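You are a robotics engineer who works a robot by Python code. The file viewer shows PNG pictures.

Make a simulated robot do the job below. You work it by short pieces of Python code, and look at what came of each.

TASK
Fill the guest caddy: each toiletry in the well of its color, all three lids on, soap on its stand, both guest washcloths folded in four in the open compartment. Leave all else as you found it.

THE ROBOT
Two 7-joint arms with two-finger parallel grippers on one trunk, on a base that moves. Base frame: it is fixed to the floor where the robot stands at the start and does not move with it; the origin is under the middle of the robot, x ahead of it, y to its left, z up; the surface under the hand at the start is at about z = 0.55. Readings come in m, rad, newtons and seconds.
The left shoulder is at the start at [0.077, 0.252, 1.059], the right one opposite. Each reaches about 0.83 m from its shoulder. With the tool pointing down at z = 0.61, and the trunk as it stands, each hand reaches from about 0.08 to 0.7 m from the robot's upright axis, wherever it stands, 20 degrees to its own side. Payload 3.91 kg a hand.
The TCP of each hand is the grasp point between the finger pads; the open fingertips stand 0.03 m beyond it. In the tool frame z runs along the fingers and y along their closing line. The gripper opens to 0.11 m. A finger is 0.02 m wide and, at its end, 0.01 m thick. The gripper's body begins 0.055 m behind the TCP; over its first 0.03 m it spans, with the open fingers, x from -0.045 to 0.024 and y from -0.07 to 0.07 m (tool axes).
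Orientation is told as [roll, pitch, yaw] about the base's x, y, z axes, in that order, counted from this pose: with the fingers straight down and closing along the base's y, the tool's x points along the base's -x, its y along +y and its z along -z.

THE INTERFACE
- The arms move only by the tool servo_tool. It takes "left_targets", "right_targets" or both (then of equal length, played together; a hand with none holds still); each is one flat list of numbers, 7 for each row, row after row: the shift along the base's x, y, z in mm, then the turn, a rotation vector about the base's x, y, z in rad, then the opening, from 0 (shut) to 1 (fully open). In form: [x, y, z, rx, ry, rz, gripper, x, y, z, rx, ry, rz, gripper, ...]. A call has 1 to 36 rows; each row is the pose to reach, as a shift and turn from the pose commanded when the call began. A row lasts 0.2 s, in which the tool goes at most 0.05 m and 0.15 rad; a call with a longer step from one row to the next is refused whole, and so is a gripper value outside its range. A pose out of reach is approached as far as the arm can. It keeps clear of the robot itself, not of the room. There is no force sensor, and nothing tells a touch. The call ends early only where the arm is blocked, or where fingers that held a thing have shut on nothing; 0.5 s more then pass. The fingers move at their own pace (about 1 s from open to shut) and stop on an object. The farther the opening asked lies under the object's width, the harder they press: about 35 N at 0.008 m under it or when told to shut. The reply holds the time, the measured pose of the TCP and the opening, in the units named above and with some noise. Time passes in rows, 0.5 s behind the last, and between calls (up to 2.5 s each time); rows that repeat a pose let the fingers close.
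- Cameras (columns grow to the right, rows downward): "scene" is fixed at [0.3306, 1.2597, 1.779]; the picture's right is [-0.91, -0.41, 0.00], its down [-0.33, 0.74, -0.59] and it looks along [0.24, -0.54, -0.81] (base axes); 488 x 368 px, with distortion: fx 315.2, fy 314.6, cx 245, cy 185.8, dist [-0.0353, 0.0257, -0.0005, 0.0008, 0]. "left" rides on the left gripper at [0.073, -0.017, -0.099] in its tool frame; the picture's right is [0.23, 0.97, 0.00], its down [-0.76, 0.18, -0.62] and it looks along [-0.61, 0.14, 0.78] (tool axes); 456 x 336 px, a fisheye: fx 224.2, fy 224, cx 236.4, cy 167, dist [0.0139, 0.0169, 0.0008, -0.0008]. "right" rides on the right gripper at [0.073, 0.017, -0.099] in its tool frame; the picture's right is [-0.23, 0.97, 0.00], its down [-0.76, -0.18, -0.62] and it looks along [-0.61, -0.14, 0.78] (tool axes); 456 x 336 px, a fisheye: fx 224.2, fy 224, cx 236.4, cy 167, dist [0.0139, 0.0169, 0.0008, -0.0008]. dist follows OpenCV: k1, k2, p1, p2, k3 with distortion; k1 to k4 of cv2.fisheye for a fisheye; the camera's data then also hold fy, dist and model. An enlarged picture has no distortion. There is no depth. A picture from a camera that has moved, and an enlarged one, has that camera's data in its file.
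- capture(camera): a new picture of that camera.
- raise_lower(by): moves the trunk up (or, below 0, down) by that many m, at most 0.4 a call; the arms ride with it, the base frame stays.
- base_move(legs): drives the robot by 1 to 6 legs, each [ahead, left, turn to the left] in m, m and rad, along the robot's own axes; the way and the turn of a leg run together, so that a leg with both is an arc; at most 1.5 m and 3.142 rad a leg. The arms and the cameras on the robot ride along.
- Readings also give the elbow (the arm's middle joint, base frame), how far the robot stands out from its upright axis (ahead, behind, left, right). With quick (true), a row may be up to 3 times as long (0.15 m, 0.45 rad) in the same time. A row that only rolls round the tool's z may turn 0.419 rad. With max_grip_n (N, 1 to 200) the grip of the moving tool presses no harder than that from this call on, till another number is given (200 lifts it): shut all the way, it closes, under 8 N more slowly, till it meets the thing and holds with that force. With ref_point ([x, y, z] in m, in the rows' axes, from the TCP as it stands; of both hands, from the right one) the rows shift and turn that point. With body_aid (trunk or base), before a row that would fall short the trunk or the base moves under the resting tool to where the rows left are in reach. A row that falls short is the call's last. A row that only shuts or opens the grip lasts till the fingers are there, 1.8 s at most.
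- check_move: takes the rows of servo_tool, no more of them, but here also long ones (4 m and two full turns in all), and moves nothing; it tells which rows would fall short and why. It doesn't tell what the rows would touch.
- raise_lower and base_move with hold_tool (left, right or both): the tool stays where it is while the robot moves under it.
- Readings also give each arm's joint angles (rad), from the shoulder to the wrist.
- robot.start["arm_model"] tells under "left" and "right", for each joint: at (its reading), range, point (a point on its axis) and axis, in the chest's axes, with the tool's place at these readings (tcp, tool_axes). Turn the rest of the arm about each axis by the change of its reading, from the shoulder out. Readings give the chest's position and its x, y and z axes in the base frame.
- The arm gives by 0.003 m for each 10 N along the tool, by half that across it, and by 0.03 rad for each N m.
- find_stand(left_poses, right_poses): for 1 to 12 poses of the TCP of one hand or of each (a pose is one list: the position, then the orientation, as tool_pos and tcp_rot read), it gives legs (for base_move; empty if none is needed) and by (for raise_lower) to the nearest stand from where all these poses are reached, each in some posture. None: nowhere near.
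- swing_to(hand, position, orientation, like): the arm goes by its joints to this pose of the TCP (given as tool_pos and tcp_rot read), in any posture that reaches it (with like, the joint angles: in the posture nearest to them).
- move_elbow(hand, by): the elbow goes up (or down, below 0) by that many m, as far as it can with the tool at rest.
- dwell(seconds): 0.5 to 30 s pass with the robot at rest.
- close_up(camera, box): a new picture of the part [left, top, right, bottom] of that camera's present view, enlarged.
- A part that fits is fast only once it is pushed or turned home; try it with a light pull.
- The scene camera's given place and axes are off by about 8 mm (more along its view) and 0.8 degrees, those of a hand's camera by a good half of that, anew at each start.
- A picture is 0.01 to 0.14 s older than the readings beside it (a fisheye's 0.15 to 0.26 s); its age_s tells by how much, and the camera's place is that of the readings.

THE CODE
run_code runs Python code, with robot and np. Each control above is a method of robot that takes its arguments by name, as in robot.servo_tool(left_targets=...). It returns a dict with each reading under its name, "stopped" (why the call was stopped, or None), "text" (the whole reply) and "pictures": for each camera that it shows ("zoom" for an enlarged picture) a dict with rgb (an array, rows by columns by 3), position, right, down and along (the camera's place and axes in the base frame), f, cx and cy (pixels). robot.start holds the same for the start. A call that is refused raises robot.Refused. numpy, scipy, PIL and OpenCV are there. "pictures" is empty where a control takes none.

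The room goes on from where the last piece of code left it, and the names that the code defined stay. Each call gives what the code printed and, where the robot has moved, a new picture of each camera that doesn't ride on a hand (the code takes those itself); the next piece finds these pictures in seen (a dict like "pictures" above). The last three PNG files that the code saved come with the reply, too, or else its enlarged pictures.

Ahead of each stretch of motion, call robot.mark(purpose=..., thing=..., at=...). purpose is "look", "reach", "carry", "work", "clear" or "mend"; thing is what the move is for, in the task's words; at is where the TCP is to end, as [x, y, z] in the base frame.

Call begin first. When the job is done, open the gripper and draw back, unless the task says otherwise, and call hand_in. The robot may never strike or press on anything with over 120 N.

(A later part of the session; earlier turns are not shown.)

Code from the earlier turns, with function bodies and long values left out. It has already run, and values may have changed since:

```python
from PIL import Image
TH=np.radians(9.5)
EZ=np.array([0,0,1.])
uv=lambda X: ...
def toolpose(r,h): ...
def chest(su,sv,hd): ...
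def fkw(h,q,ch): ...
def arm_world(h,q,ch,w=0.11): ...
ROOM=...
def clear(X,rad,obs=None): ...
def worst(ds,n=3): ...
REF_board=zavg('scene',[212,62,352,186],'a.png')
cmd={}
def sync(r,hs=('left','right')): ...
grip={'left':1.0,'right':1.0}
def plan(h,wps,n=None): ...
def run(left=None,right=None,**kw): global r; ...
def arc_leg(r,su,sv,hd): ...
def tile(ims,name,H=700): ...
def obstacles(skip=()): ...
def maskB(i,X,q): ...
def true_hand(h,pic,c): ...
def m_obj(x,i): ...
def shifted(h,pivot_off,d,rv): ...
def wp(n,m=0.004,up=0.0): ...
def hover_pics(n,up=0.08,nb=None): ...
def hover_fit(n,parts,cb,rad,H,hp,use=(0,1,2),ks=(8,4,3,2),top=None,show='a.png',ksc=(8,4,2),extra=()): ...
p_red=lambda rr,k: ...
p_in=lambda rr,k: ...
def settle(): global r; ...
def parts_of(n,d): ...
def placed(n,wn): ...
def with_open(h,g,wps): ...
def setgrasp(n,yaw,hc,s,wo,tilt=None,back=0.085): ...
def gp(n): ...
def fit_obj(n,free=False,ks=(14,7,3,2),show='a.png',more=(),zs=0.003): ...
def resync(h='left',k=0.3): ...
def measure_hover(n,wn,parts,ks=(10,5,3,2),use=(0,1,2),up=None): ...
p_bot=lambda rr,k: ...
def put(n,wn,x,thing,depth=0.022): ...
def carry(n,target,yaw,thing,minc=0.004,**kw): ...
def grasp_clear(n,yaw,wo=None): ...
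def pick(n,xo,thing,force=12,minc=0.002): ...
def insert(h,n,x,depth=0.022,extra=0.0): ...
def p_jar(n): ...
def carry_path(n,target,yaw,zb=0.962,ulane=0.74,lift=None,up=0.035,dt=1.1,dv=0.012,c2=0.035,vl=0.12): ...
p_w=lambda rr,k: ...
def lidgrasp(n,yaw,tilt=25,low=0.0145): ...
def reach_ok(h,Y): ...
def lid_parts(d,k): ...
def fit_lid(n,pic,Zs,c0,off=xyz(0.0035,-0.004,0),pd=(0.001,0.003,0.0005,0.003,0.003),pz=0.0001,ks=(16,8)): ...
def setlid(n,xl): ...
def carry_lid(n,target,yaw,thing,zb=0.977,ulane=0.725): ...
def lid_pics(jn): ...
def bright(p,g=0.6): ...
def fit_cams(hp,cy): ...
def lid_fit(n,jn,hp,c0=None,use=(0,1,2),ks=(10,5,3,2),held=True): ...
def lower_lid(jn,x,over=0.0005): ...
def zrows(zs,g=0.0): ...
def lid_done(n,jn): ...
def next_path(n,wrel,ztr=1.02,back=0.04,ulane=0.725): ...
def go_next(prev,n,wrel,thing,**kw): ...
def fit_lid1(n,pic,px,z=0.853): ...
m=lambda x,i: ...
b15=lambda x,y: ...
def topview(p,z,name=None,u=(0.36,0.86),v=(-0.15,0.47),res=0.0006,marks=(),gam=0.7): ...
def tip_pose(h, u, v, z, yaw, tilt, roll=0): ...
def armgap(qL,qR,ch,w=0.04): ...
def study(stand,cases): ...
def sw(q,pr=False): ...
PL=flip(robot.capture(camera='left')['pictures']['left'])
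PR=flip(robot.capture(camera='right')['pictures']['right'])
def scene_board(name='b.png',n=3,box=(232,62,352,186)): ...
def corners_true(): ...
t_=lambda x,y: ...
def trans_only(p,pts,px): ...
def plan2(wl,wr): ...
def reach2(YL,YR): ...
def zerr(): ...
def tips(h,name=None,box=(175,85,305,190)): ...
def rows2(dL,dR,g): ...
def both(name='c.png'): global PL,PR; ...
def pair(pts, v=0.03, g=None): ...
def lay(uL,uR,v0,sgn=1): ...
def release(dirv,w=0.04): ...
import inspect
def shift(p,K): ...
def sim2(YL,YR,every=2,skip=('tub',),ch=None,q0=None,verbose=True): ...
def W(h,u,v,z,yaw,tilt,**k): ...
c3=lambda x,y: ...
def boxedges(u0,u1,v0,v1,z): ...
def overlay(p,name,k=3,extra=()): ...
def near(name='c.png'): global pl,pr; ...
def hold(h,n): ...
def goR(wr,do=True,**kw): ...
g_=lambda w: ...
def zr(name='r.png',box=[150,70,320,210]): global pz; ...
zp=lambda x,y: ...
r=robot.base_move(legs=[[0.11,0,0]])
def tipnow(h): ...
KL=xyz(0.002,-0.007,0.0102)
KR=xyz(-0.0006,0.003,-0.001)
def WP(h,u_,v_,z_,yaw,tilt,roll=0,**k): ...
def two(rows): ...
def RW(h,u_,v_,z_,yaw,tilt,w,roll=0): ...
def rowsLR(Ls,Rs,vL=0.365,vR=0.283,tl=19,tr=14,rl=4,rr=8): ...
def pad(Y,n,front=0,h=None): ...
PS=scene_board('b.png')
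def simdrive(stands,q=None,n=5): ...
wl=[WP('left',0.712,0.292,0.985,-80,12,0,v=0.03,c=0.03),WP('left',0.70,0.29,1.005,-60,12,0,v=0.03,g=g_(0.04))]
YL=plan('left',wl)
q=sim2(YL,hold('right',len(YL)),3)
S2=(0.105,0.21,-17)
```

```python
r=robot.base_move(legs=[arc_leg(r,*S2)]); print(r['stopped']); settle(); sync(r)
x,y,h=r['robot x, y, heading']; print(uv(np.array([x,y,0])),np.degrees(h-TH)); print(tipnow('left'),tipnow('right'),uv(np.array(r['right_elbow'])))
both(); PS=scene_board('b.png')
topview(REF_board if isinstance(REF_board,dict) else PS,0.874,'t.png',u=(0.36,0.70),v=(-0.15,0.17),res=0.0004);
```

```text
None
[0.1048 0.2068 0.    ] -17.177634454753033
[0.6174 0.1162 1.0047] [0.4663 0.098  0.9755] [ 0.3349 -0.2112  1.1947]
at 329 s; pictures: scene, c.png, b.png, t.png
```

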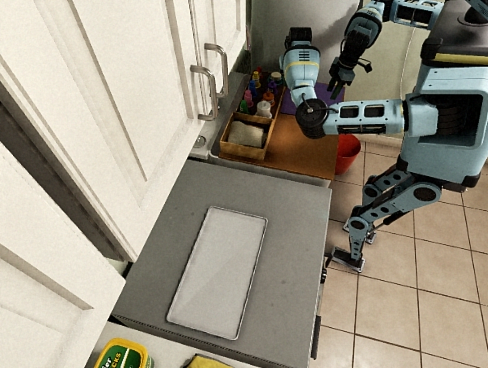

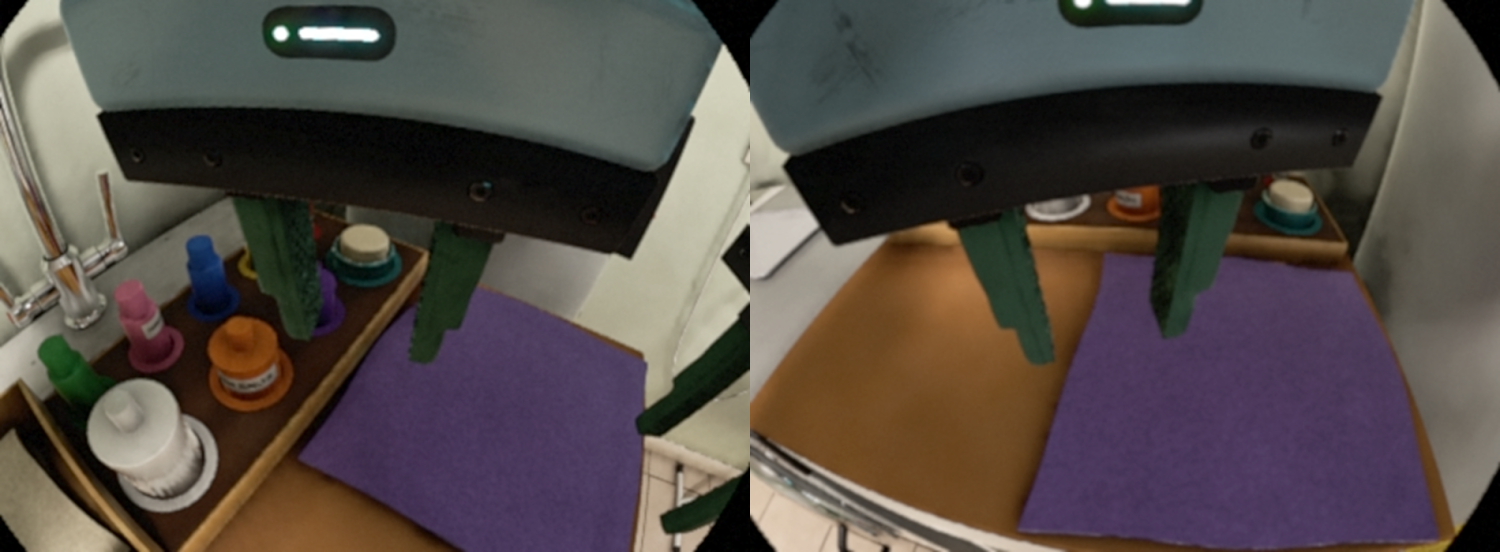

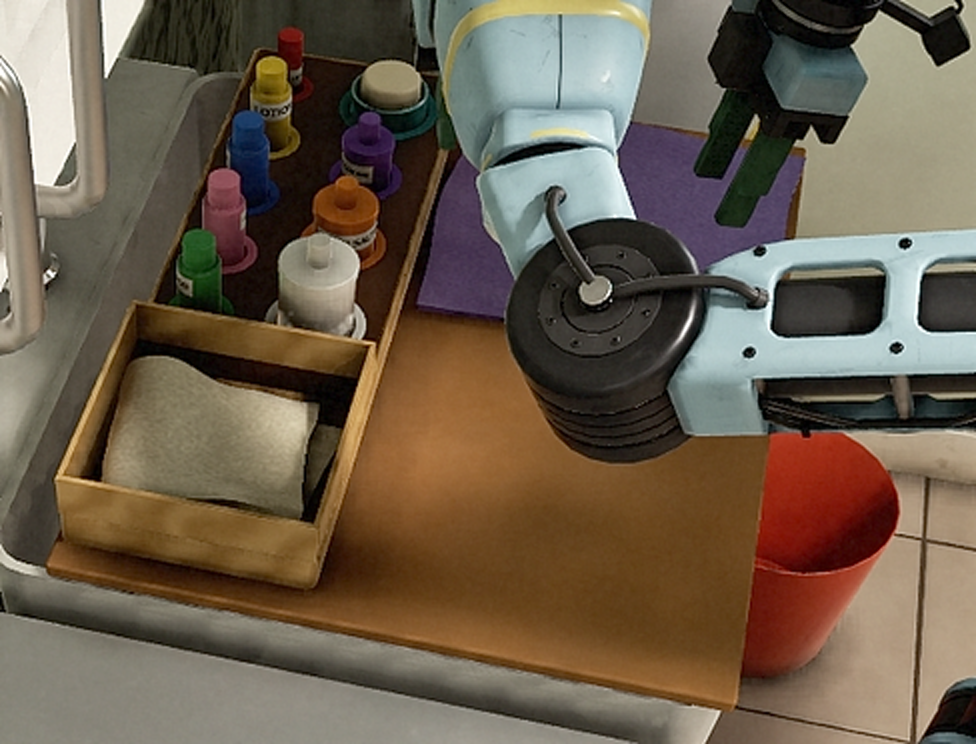

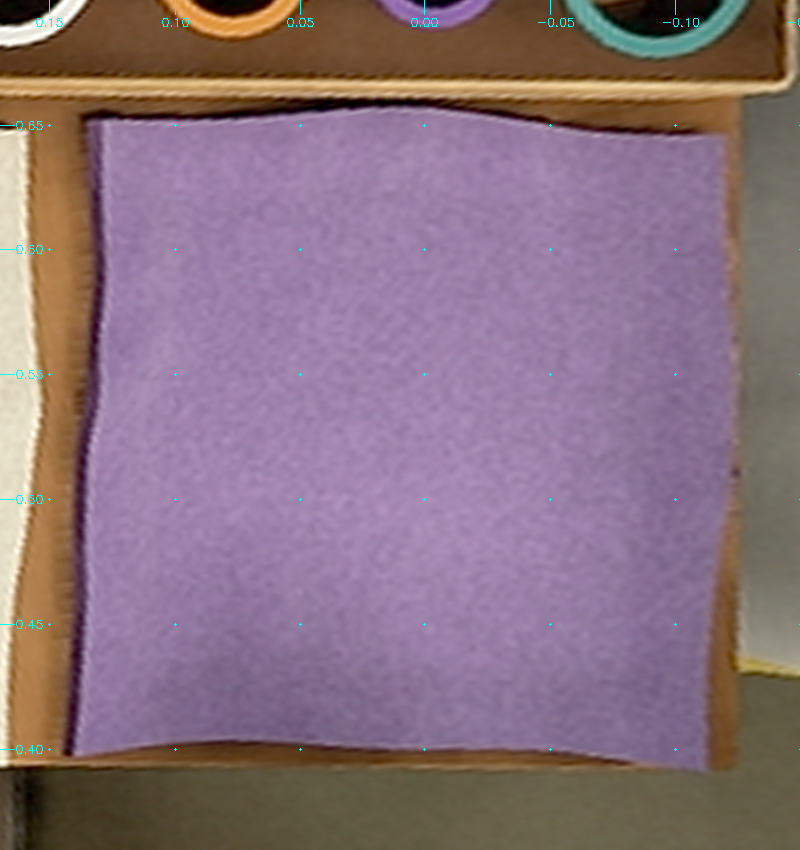

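```python
wl=[WP('left',0.622,0.06,0.985,-35,13,v=0.03,c=0.04),WP('left',0.628,0.009,0.94,0,14,v=0.03,c=0.02),WP('left',0.632,0.009,0.905,0,14,v=0.016)]
wr=[WP('right',0.425,0.05,0.955,10,12,v=0.03,c=0.04),WP('right',0.422,0.016,0.93,0,12,v=0.02,c=0.02),WP('right',0.422,0.016,0.905,0,12,v=0.012)]
YL=plan('left',wl); YR=plan('right',wr,len(YL)-3); n=max(len(YL),len(YR)); YL=pad(YL,n); YR=pad(YR,n)
sim2(YL,YR,2); print(reach2(YL,YR))
```

```text
1 [0.618 0.108 1.044] [0.455 0.093 1.003] gap 0.056 e 0.000 0.000 [ 1.4  0.3 -1.1  1.5  1.2 -1.7  0.1] [ 1.6  0.4 -1.6  2.   1.2 -1.5  1. ]
3 [0.618 0.094 1.039] [0.439 0.075 0.995] gap 0.068 e 0.000 0.000 [ 1.4  0.3 -1.1  1.5  1.1 -1.7  0.3] [ 1.6  0.4 -1.6  2.1  1.2 -1.5  1.1]
5 [0.618 0.079 1.034] [0.424 0.056 0.986] gap 0.083 e 0.000 0.000 [ 1.4  0.2 -1.1  1.5  1.  -1.7  0.5] [ 1.6  0.5 -1.6  2.2  1.2 -1.5  1.2]
7 [0.619 0.065 1.028] [0.418 0.041 0.977] gap 0.086 e 0.000 0.000 [ 1.4  0.2 -1.1  1.4  1.  -1.7  0.7] [ 1.6  0.5 -1.6  2.2  1.1 -1.5  1.3]
9 [0.619 0.05  1.019] [0.416 0.03  0.968] gap 0.074 e 0.000 0.000 [ 1.4  0.1 -1.1  1.4  0.9 -1.7  0.8] [ 1.6  0.6 -1.6  2.2  1.1 -1.5  1.3]
11 [0.62  0.036 1.009] [0.415 0.021 0.956] gap 0.065 e 0.000 0.000 [ 1.4  0.  -1.1  1.3  0.9 -1.7  1. ] [ 1.5  0.6 -1.7  2.2  1.1 -1.5  1.4]
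13 [0.621 0.021 0.997] [0.415 0.019 0.944] gap 0.061 e 0.000 0.000 [ 1.4 -0.  -1.1  1.2  0.8 -1.7  1.1] [ 1.5  0.6 -1.7  2.2  1.  -1.5  1.4]
15 [0.623 0.007 0.983] [0.415 0.019 0.935] gap 0.051 e 0.000 0.000 [ 1.4 -0.1 -1.1  1.1  0.7 -1.7  1.2] [ 1.5  0.6 -1.7  2.2  1.  -1.4  1.4]
17 [0.626 0.002 0.954] [0.415 0.019 0.935] gap 0.043 e 0.000 0.000 [ 1.4 -0.1 -1.1  1.   0.7 -1.6  1.3] [ 1.5  0.6 -1.7  2.2  1.  -1.4  1.4]
18 [0.627 0.002 0.947] [0.415 0.019 0.935] gap 0.042 e 0.000 0.000 [ 1.4 -0.1 -1.1  1.   0.7 -1.6  1.2] [ 1.5  0.6 -1.7  2.2  1.  -1.4  1.4]
min gap 0.042 L [('deck', 0.02), ('teal', 0.047), ('plid', 0.05), ('pjar', 0.052)] R [('ctrl', 0.049), ('heater', 0.07), ('deck', 0.19), ('olid', 0.211)]
True
at 329 s; pictures: scene
```

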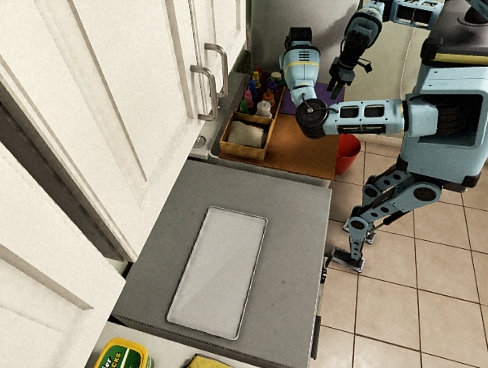

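```python
run(left=YL,right=YR); settle(); both()
a=topview(shift(PL,KL),0.874,u=(0.36,0.70),v=(-0.15,0.17),res=0.0005); b2=topview(shift(PR,KR),0.874,u=(0.36,0.70),v=(-0.15,0.17),res=0.0005); Image.fromarray(np.hstack([a,b2])).save('t.png')
```

```text
left rows 19 t 333.5 tcp [0.6271 0.0022 0.9464] err mm [ 0.3  0.2 -0.3] rot [ 0.    -0.002  0.   ] w 0.0389 elbow [0.47 0.29 1.11] q [ 1.35 -0.13 -1.15  0.97  0.71 -1.61  1.25]
right rows 19 t 333.5 tcp [0.4155 0.019  0.9355] err mm [ 0.4 -0.   0.1] rot [-0.001 -0.004  0.005] w 0.0407 elbow [ 0.28 -0.27  1.16] q [ 1.51  0.58 -1.68  2.18  1.02 -1.44  1.35]
at 334 s; pictures: scene, c.png, t.png
```

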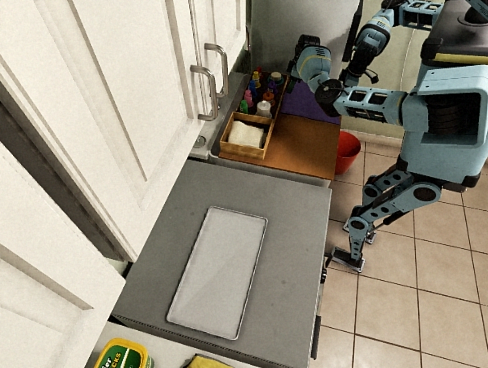

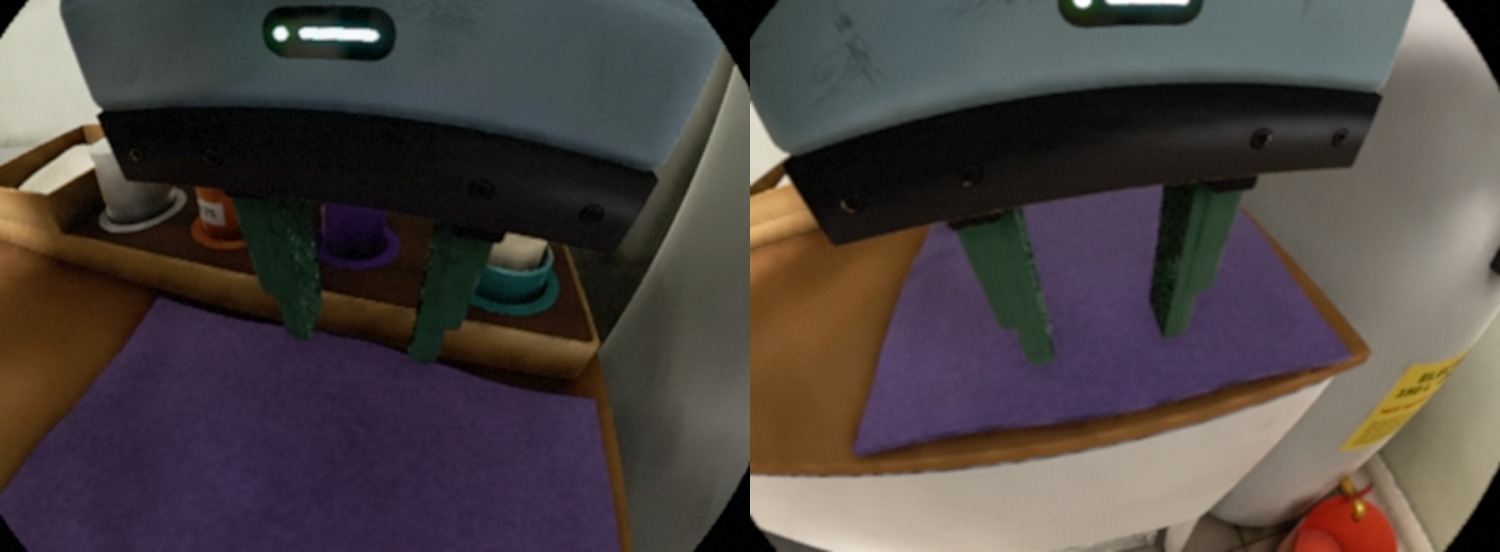

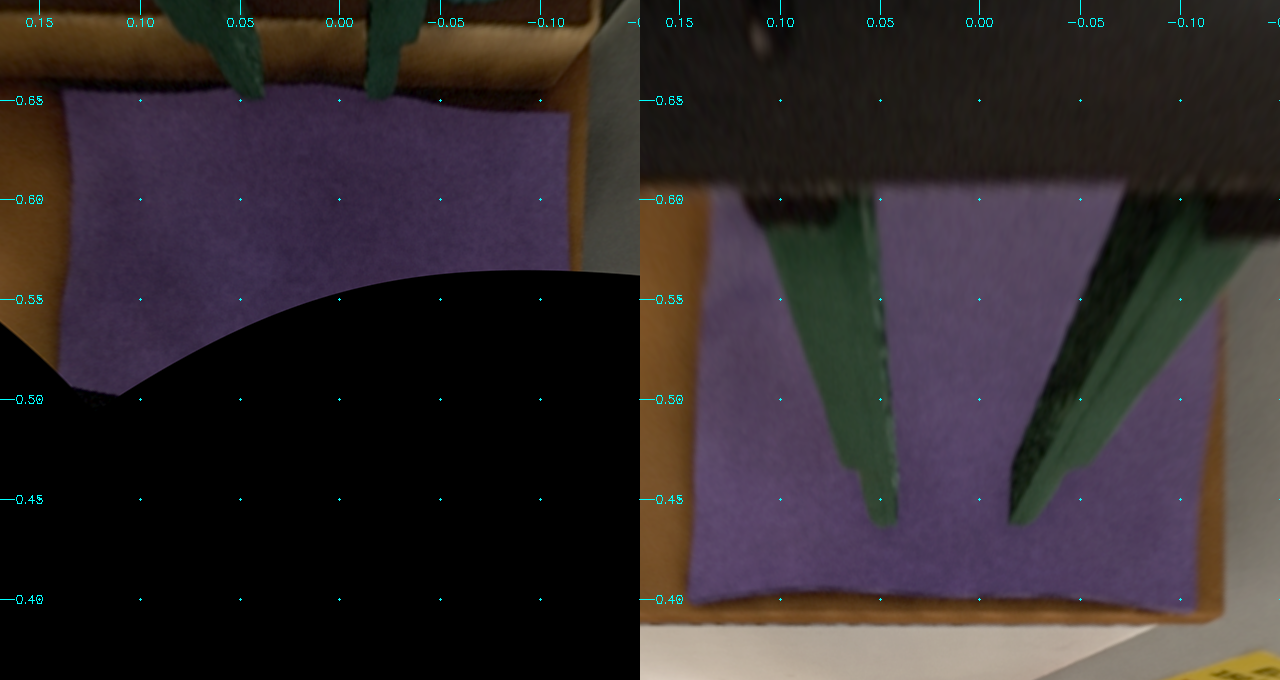

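```python
YL,YR=pair([((0.632,0.016,0.879),(0.422,0.020,0.879),dict(v=0.012,c=0.002)),((0.632,0.016,0.8705),(0.422,0.020,0.8705),dict(v=0.005))])
run(left=YL,right=YR); print(zerr()); both()
```

```text
left rows 5 t 336.0 tcp [0.6276 0.009  0.9165] err mm [0.9 0.  4.3] rot [-0.001 -0.004 -0.   ] w 0.0389 elbow [0.46 0.29 1.1 ] q [ 1.31 -0.12 -1.16  0.95  0.68 -1.55  1.24]
right rows 5 t 336.0 tcp [0.415  0.0238 0.9027] err mm [-0.1  0.8  1.8] rot [ 0.    -0.002  0.   ] w 0.0389 elbow [ 0.28 -0.26  1.13] q [ 1.44  0.56 -1.72  2.13  0.94 -1.41  1.35]
{'left': 4.3, 'right': 1.8}
at 336 s; pictures: scene, c.png
```

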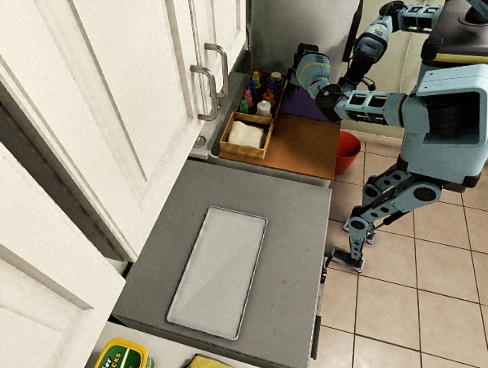

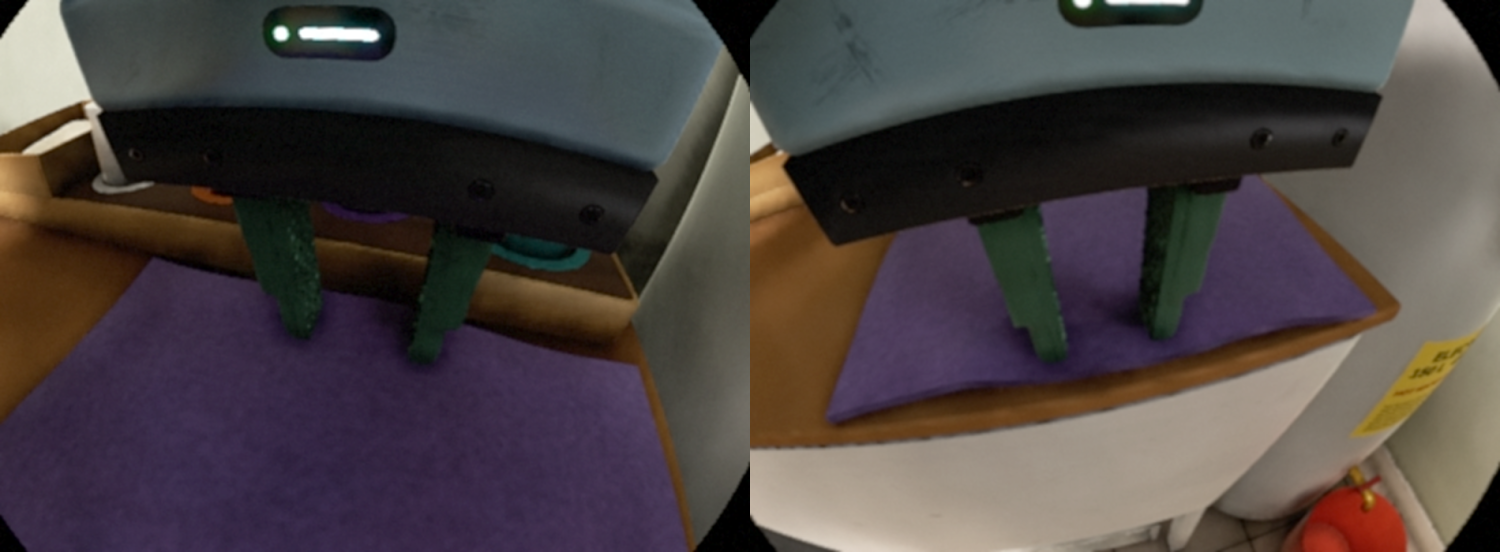

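```python
print(YL[:,6],YR[:,6]); print(r['text']); both(); tile([tips('left'),tips('right')],'t.png')
```

```text
[0.3636 0.3636 0.3636 0.3636 0.3636] [0.3636 0.3636 0.3636 0.3636 0.3636]
clock: 336.0
left_tool_pos: [0.6175, 0.1125, 0.9165]
left_tcp_rot: [-0.002, -0.248, 0.166]
left_gripper_width: 0.0389
left_joint angles: [1.307, -0.12, -1.162, 0.953, 0.681, -1.553, 1.239]
left_elbow: [0.4058, 0.3649, 1.099]
right_tool_pos: [0.4054, 0.092, 0.9027]
right_tcp_rot: [0.0, -0.211, 0.166]
right_gripper_width: 0.0389
right_joint angles: [1.443, 0.557, -1.716, 2.129, 0.939, -1.408, 1.351]
right_elbow: [0.315, -0.215, 1.1349]
left joints allow a turn about the tool's z of: [4.363, -1.92]
right joints allow a turn about the tool's z of: [2.443, -4.887]
trunk travel left (down, up): [-0.492, 0.022]
robot x, y, heading: [0.0692, 0.2214, -0.134]
stands out: [0.59, 0.28, 0.31, 0.47]
chest position: [0.0691, 0.2228, 1.2442]
chest axes: [[0.9686, -0.1257, -0.2144], [0.1286, 0.9917, -0.0002], [0.2127, -0.0274, 0.9767]]
at 336 s; pictures: c.png, t.png
```

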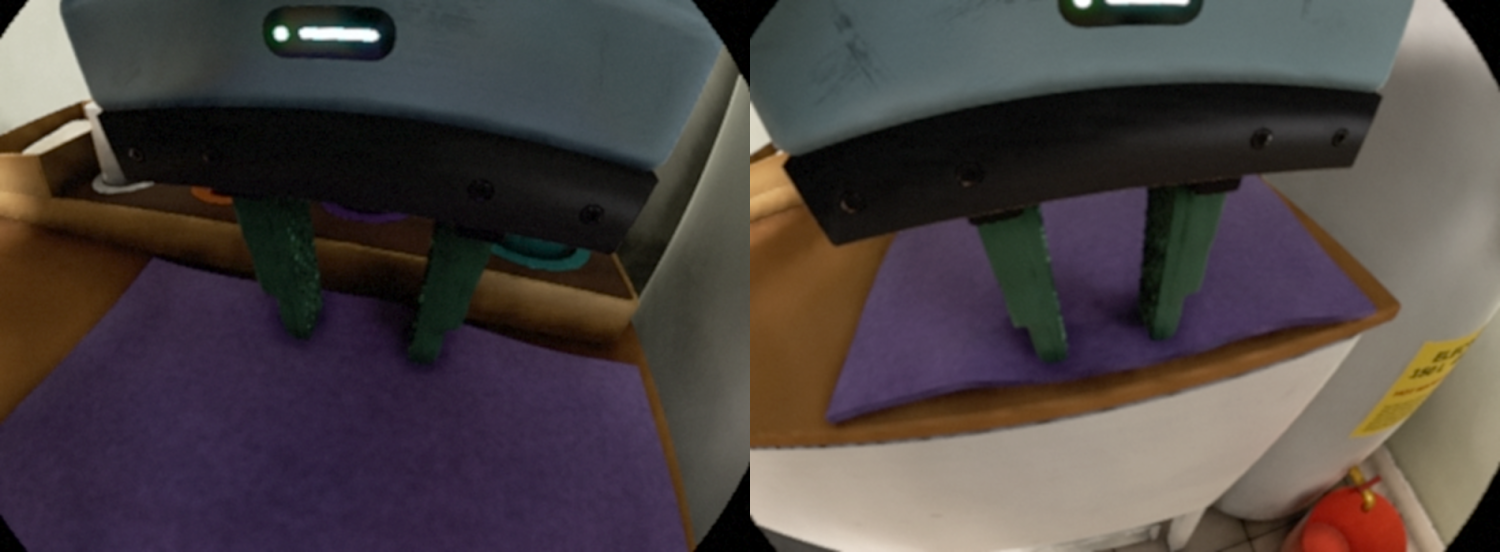

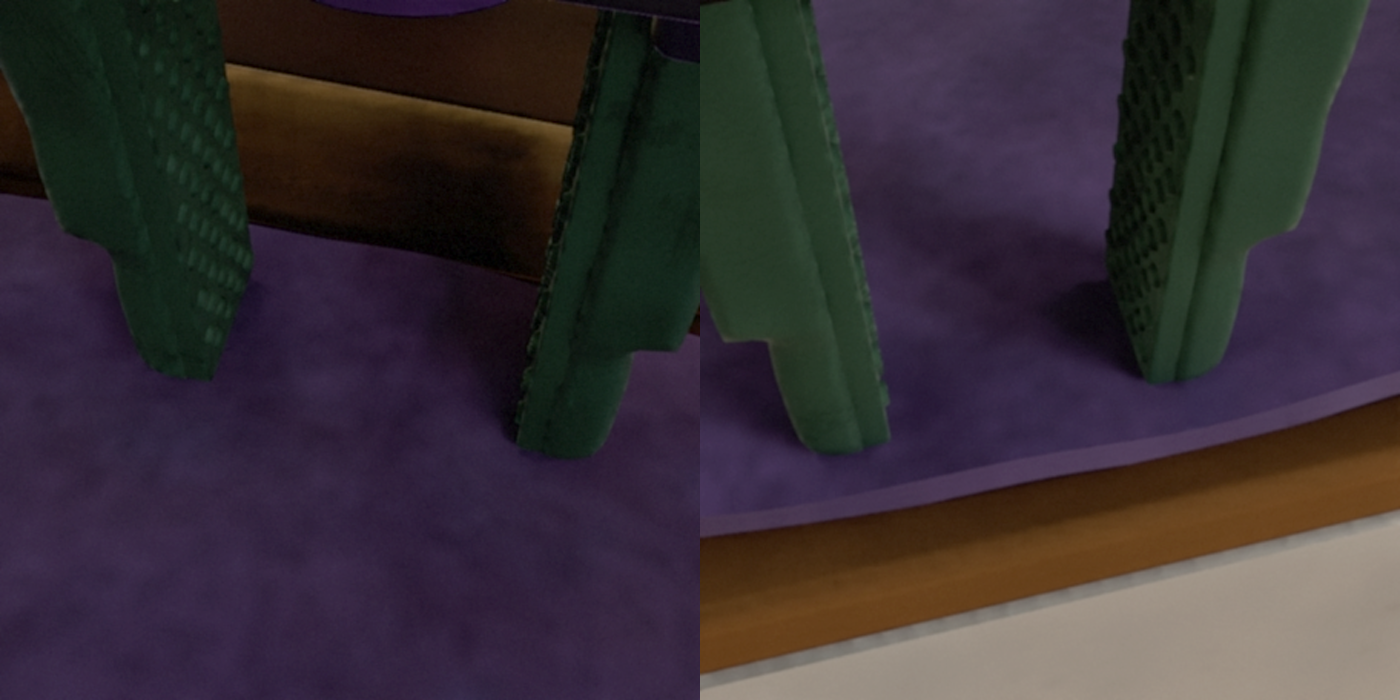

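```python
robot.mark(purpose='work',thing='purple guest washcloth (pinch the centre line for the first fold)',at=[float(x) for x in cmd['left'][0]])
YL,YR=rows2([EZ*0.0012,EZ*0.0012],[-EZ*0.001,-EZ*0.001],[grip['left'],0.0]); run(left=YL,right=YR,max_grip_n=25); print(zerr()); both(); tile([tips('left'),tips('right')],'t.png')
```

```text
left rows 2 t 338.4 tcp [0.6271 0.0084 0.9166] err mm [ 0.3 -0.6  3.2] rot [-0.004 -0.    -0.001] w 0.0 elbow [0.46 0.29 1.1 ] q [ 1.31 -0.12 -1.16  0.96  0.68 -1.55  1.24]
right rows 2 t 338.4 tcp [0.4157 0.0232 0.9024] err mm [0.6 0.2 2.5] rot [ 0.003 -0.003  0.001] w 0.0044 elbow [ 0.27 -0.27  1.13] q [ 1.44  0.56 -1.71  2.13  0.94 -1.41  1.35]
{'left': 3.2, 'right': 2.5}
at 338 s; pictures: scene, c.png, t.png
```

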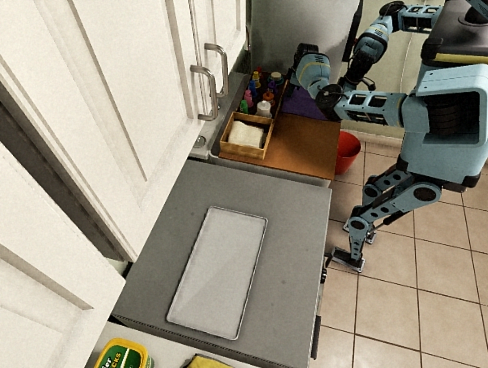

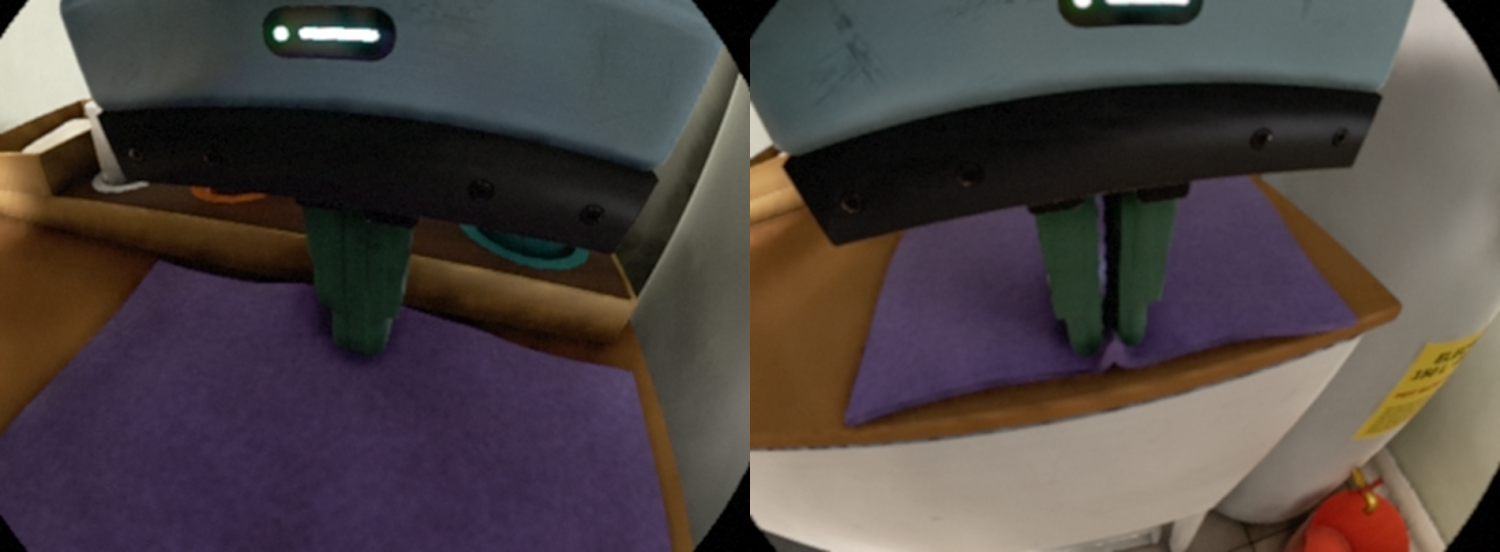

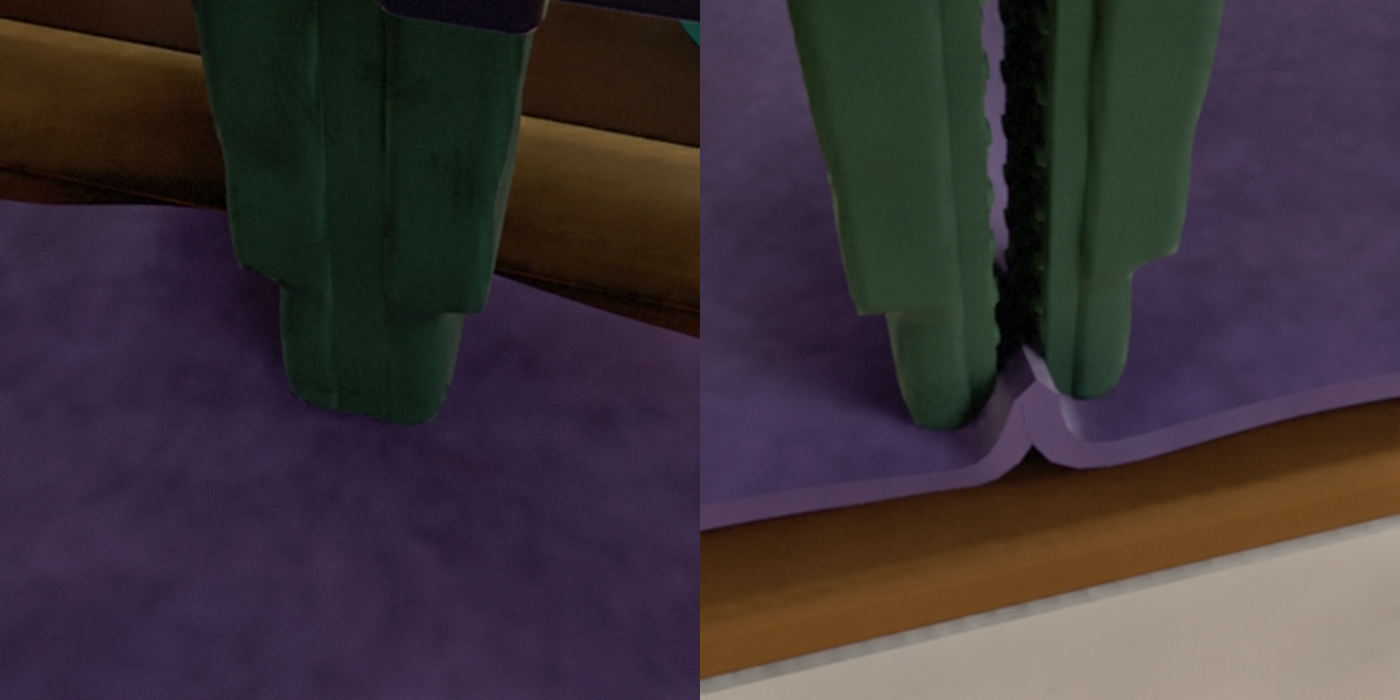

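```python
YL=np.array([RW('left',0.633,0.016,0.879,0,13,0.0),RW('left',0.635,0.016,0.883,0,10,0.025),RW('left',0.638,0.016,0.883,0,7,0.045),RW('left',0.640,0.016,0.882,0,4,0.045),RW('left',0.640,0.016,0.877,0,4,0.045),RW('left',0.640,0.016,0.872,0,4,0.045)])
sim2(YL,hold('right',len(YL)),2)
if reach_ok('left',YL) is not False:
    robot.mark(purpose='mend',thing='purple guest washcloth (grip anew after a miss)',at=[float(x) for x in YL[-1,:3]])
    run(left=YL); print(zerr()); both(); tile([tips('left'),tips('right')],'t.png')
```

```text
1 [0.632 0.009 0.924] [0.415 0.023 0.9  ] gap 0.056 e 0.000 0.000 [ 1.3 -0.1 -1.1  0.9  0.7 -1.6  1.2] [ 1.4  0.6 -1.7  2.1  0.9 -1.4  1.3]
3 [0.64  0.009 0.923] [0.415 0.023 0.9  ] gap 0.070 e 0.000 0.000 [ 1.4 -0.2 -1.1  0.7  0.8 -1.6  1.1] [ 1.4  0.6 -1.7  2.1  0.9 -1.4  1.3]
5 [0.64  0.009 0.913] [0.415 0.023 0.9  ] gap 0.067 e 0.000 0.000 [ 1.4 -0.2 -1.1  0.6  0.8 -1.5  1.1] [ 1.4  0.6 -1.7  2.1  0.9 -1.4  1.3]
min gap 0.047 L [('deck', 0.008), ('plid', 0.026), ('soap', 0.03), ('olid', 0.031)] R [('ctrl', 0.065), ('heater', 0.101), ('deck', 0.219), ('teal', 0.238)]
left rows 6 t 340.0 tcp [0.6401 0.0086 0.9164] err mm [ 0.2 -0.4  3.6] rot [ 0.002  0.    -0.002] w 0.0451 elbow [0.45 0.26 1.13] q [ 1.38 -0.22 -1.07  0.64  0.8  -1.53  1.05]
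{'left': 3.6, 'right': 2.6}
at 340 s; pictures: scene, c.png, t.png
```

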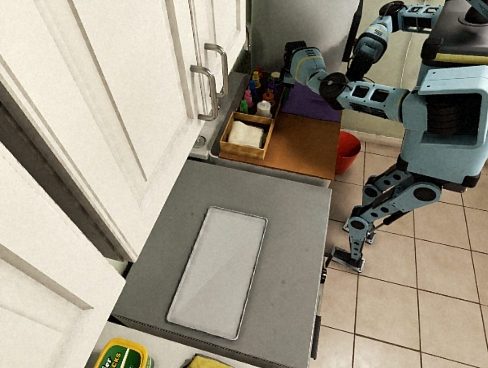

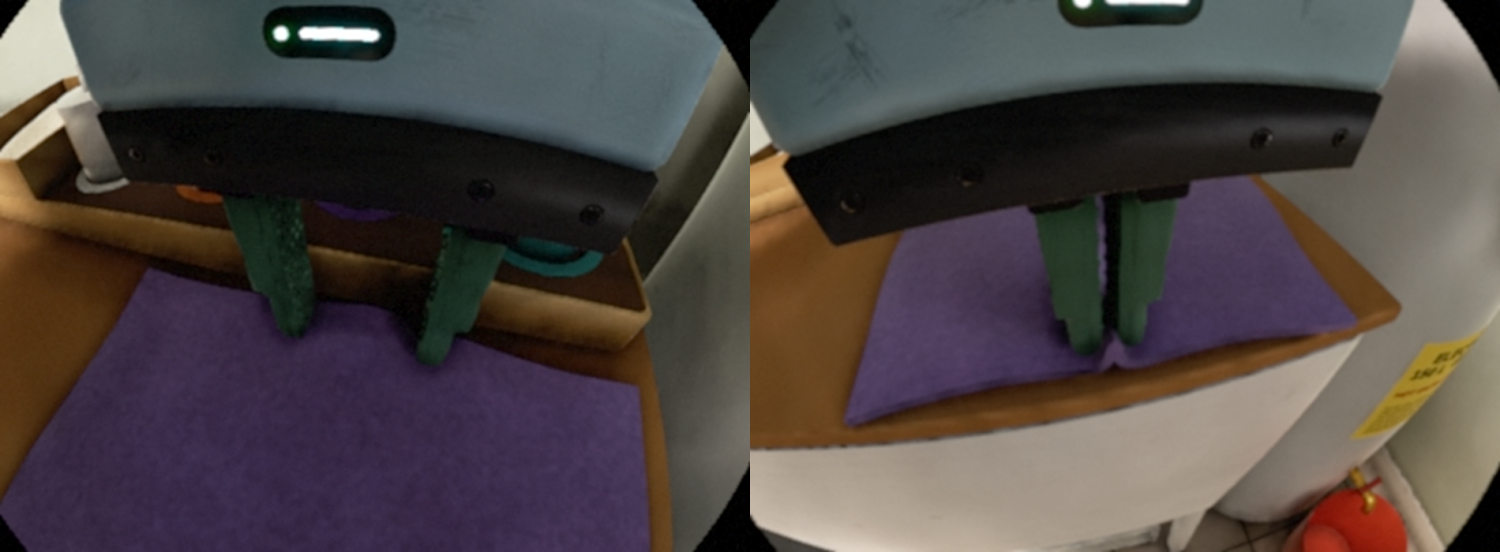

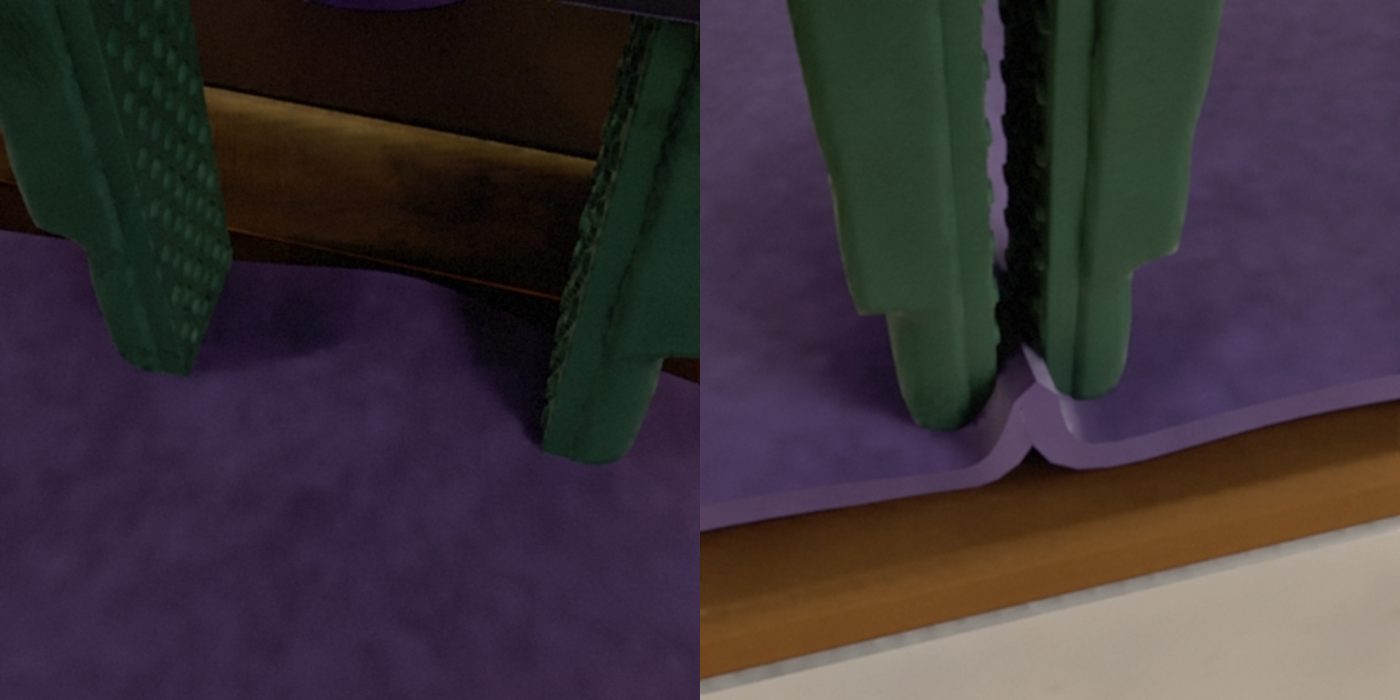

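```python
YL=np.array([np.r_[cmd['left'][0],0,0,0,0.0]]); run(left=YL,max_grip_n=25); print(zerr()); both(); tile([tips('left'),tips('right')],'t.png')
```

```text
left rows 1 t 341.5 tcp [0.6397 0.0077 0.9163] err mm [-0.2 -1.3  3.5] rot [-0.008 -0.004 -0.003] w 0.0046 elbow [0.46 0.27 1.12] q [ 1.37 -0.21 -1.06  0.66  0.8  -1.53  1.05]
{'left': 3.5, 'right': 2.5}
at 342 s; pictures: scene, c.png, t.png
```

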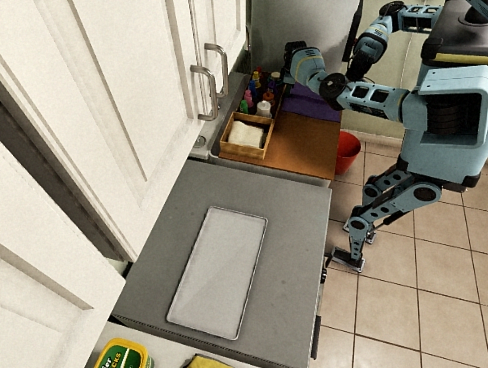

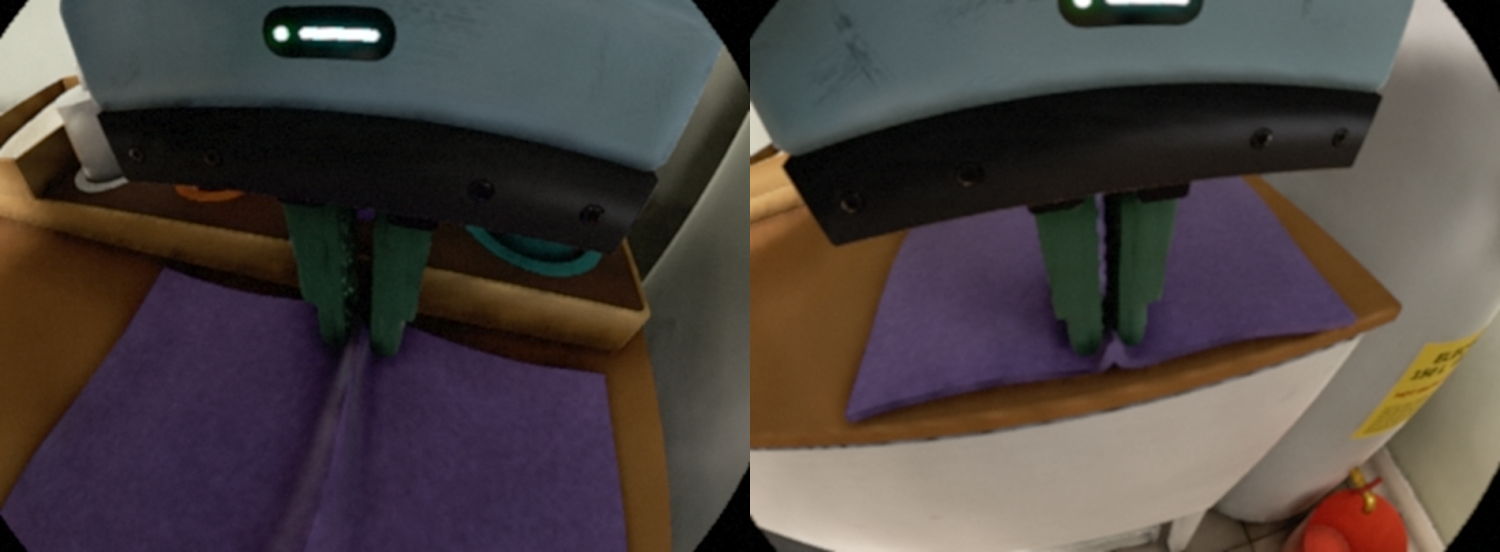

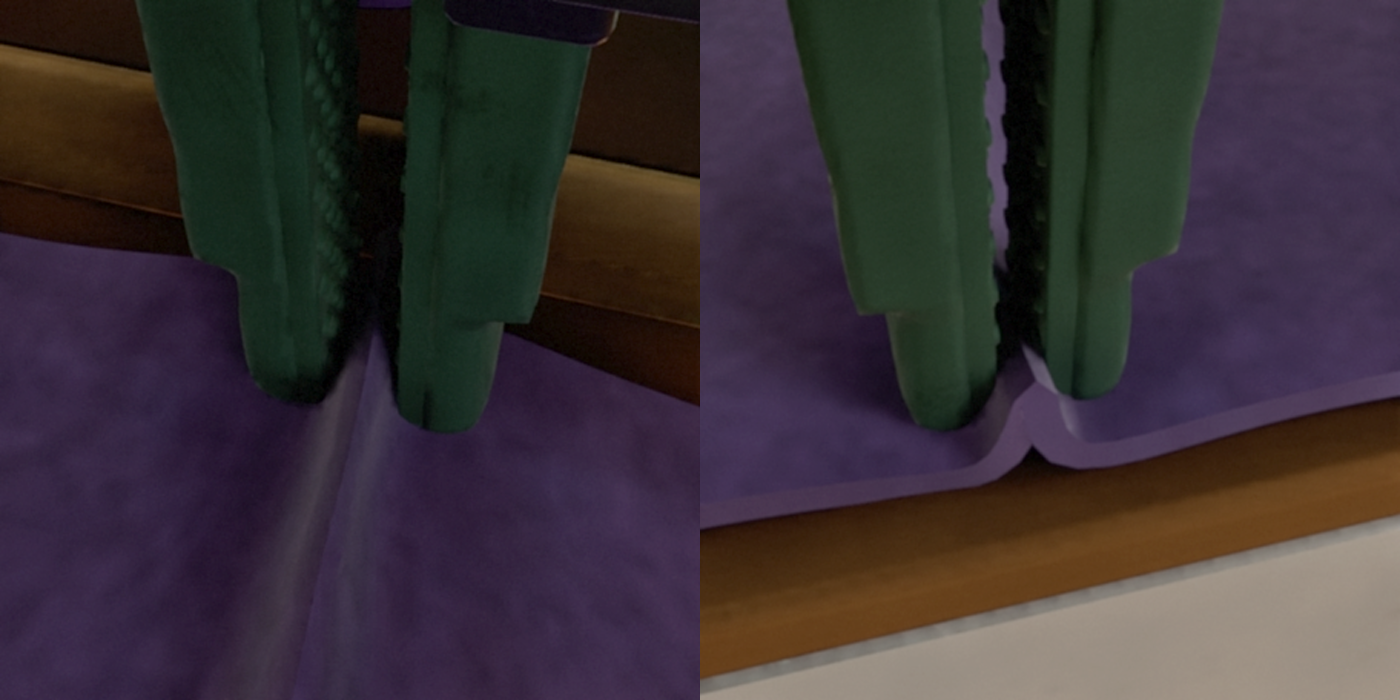

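```python
both(); KL2=KL+EZ*0.002
a=topview(shift(PL,KL2),0.874,u=(0.36,0.70),v=(-0.15,0.17),res=0.0005,gam=0.5); b2=topview(shift(PR,KR),0.874,u=(0.36,0.70),v=(-0.15,0.17),res=0.0005,gam=0.5); Image.fromarray(np.hstack([a,b2])).save('t.png')
for h,K in(('left',KL2),('right',KR)):
    p,R=toolpose(r,h); print(h,uv(p+R[:,2]*0.03-K).round(4))
PS=scene_board(None); topview(PS,0.874,'b.png',u=(0.36,0.70),v=(-0.15,0.17),res=0.0005);
```

```text
left [0.6399 0.0144 0.8742]
right [0.4226 0.0203 0.8741]
at 342 s; pictures: c.png, t.png, b.png
```

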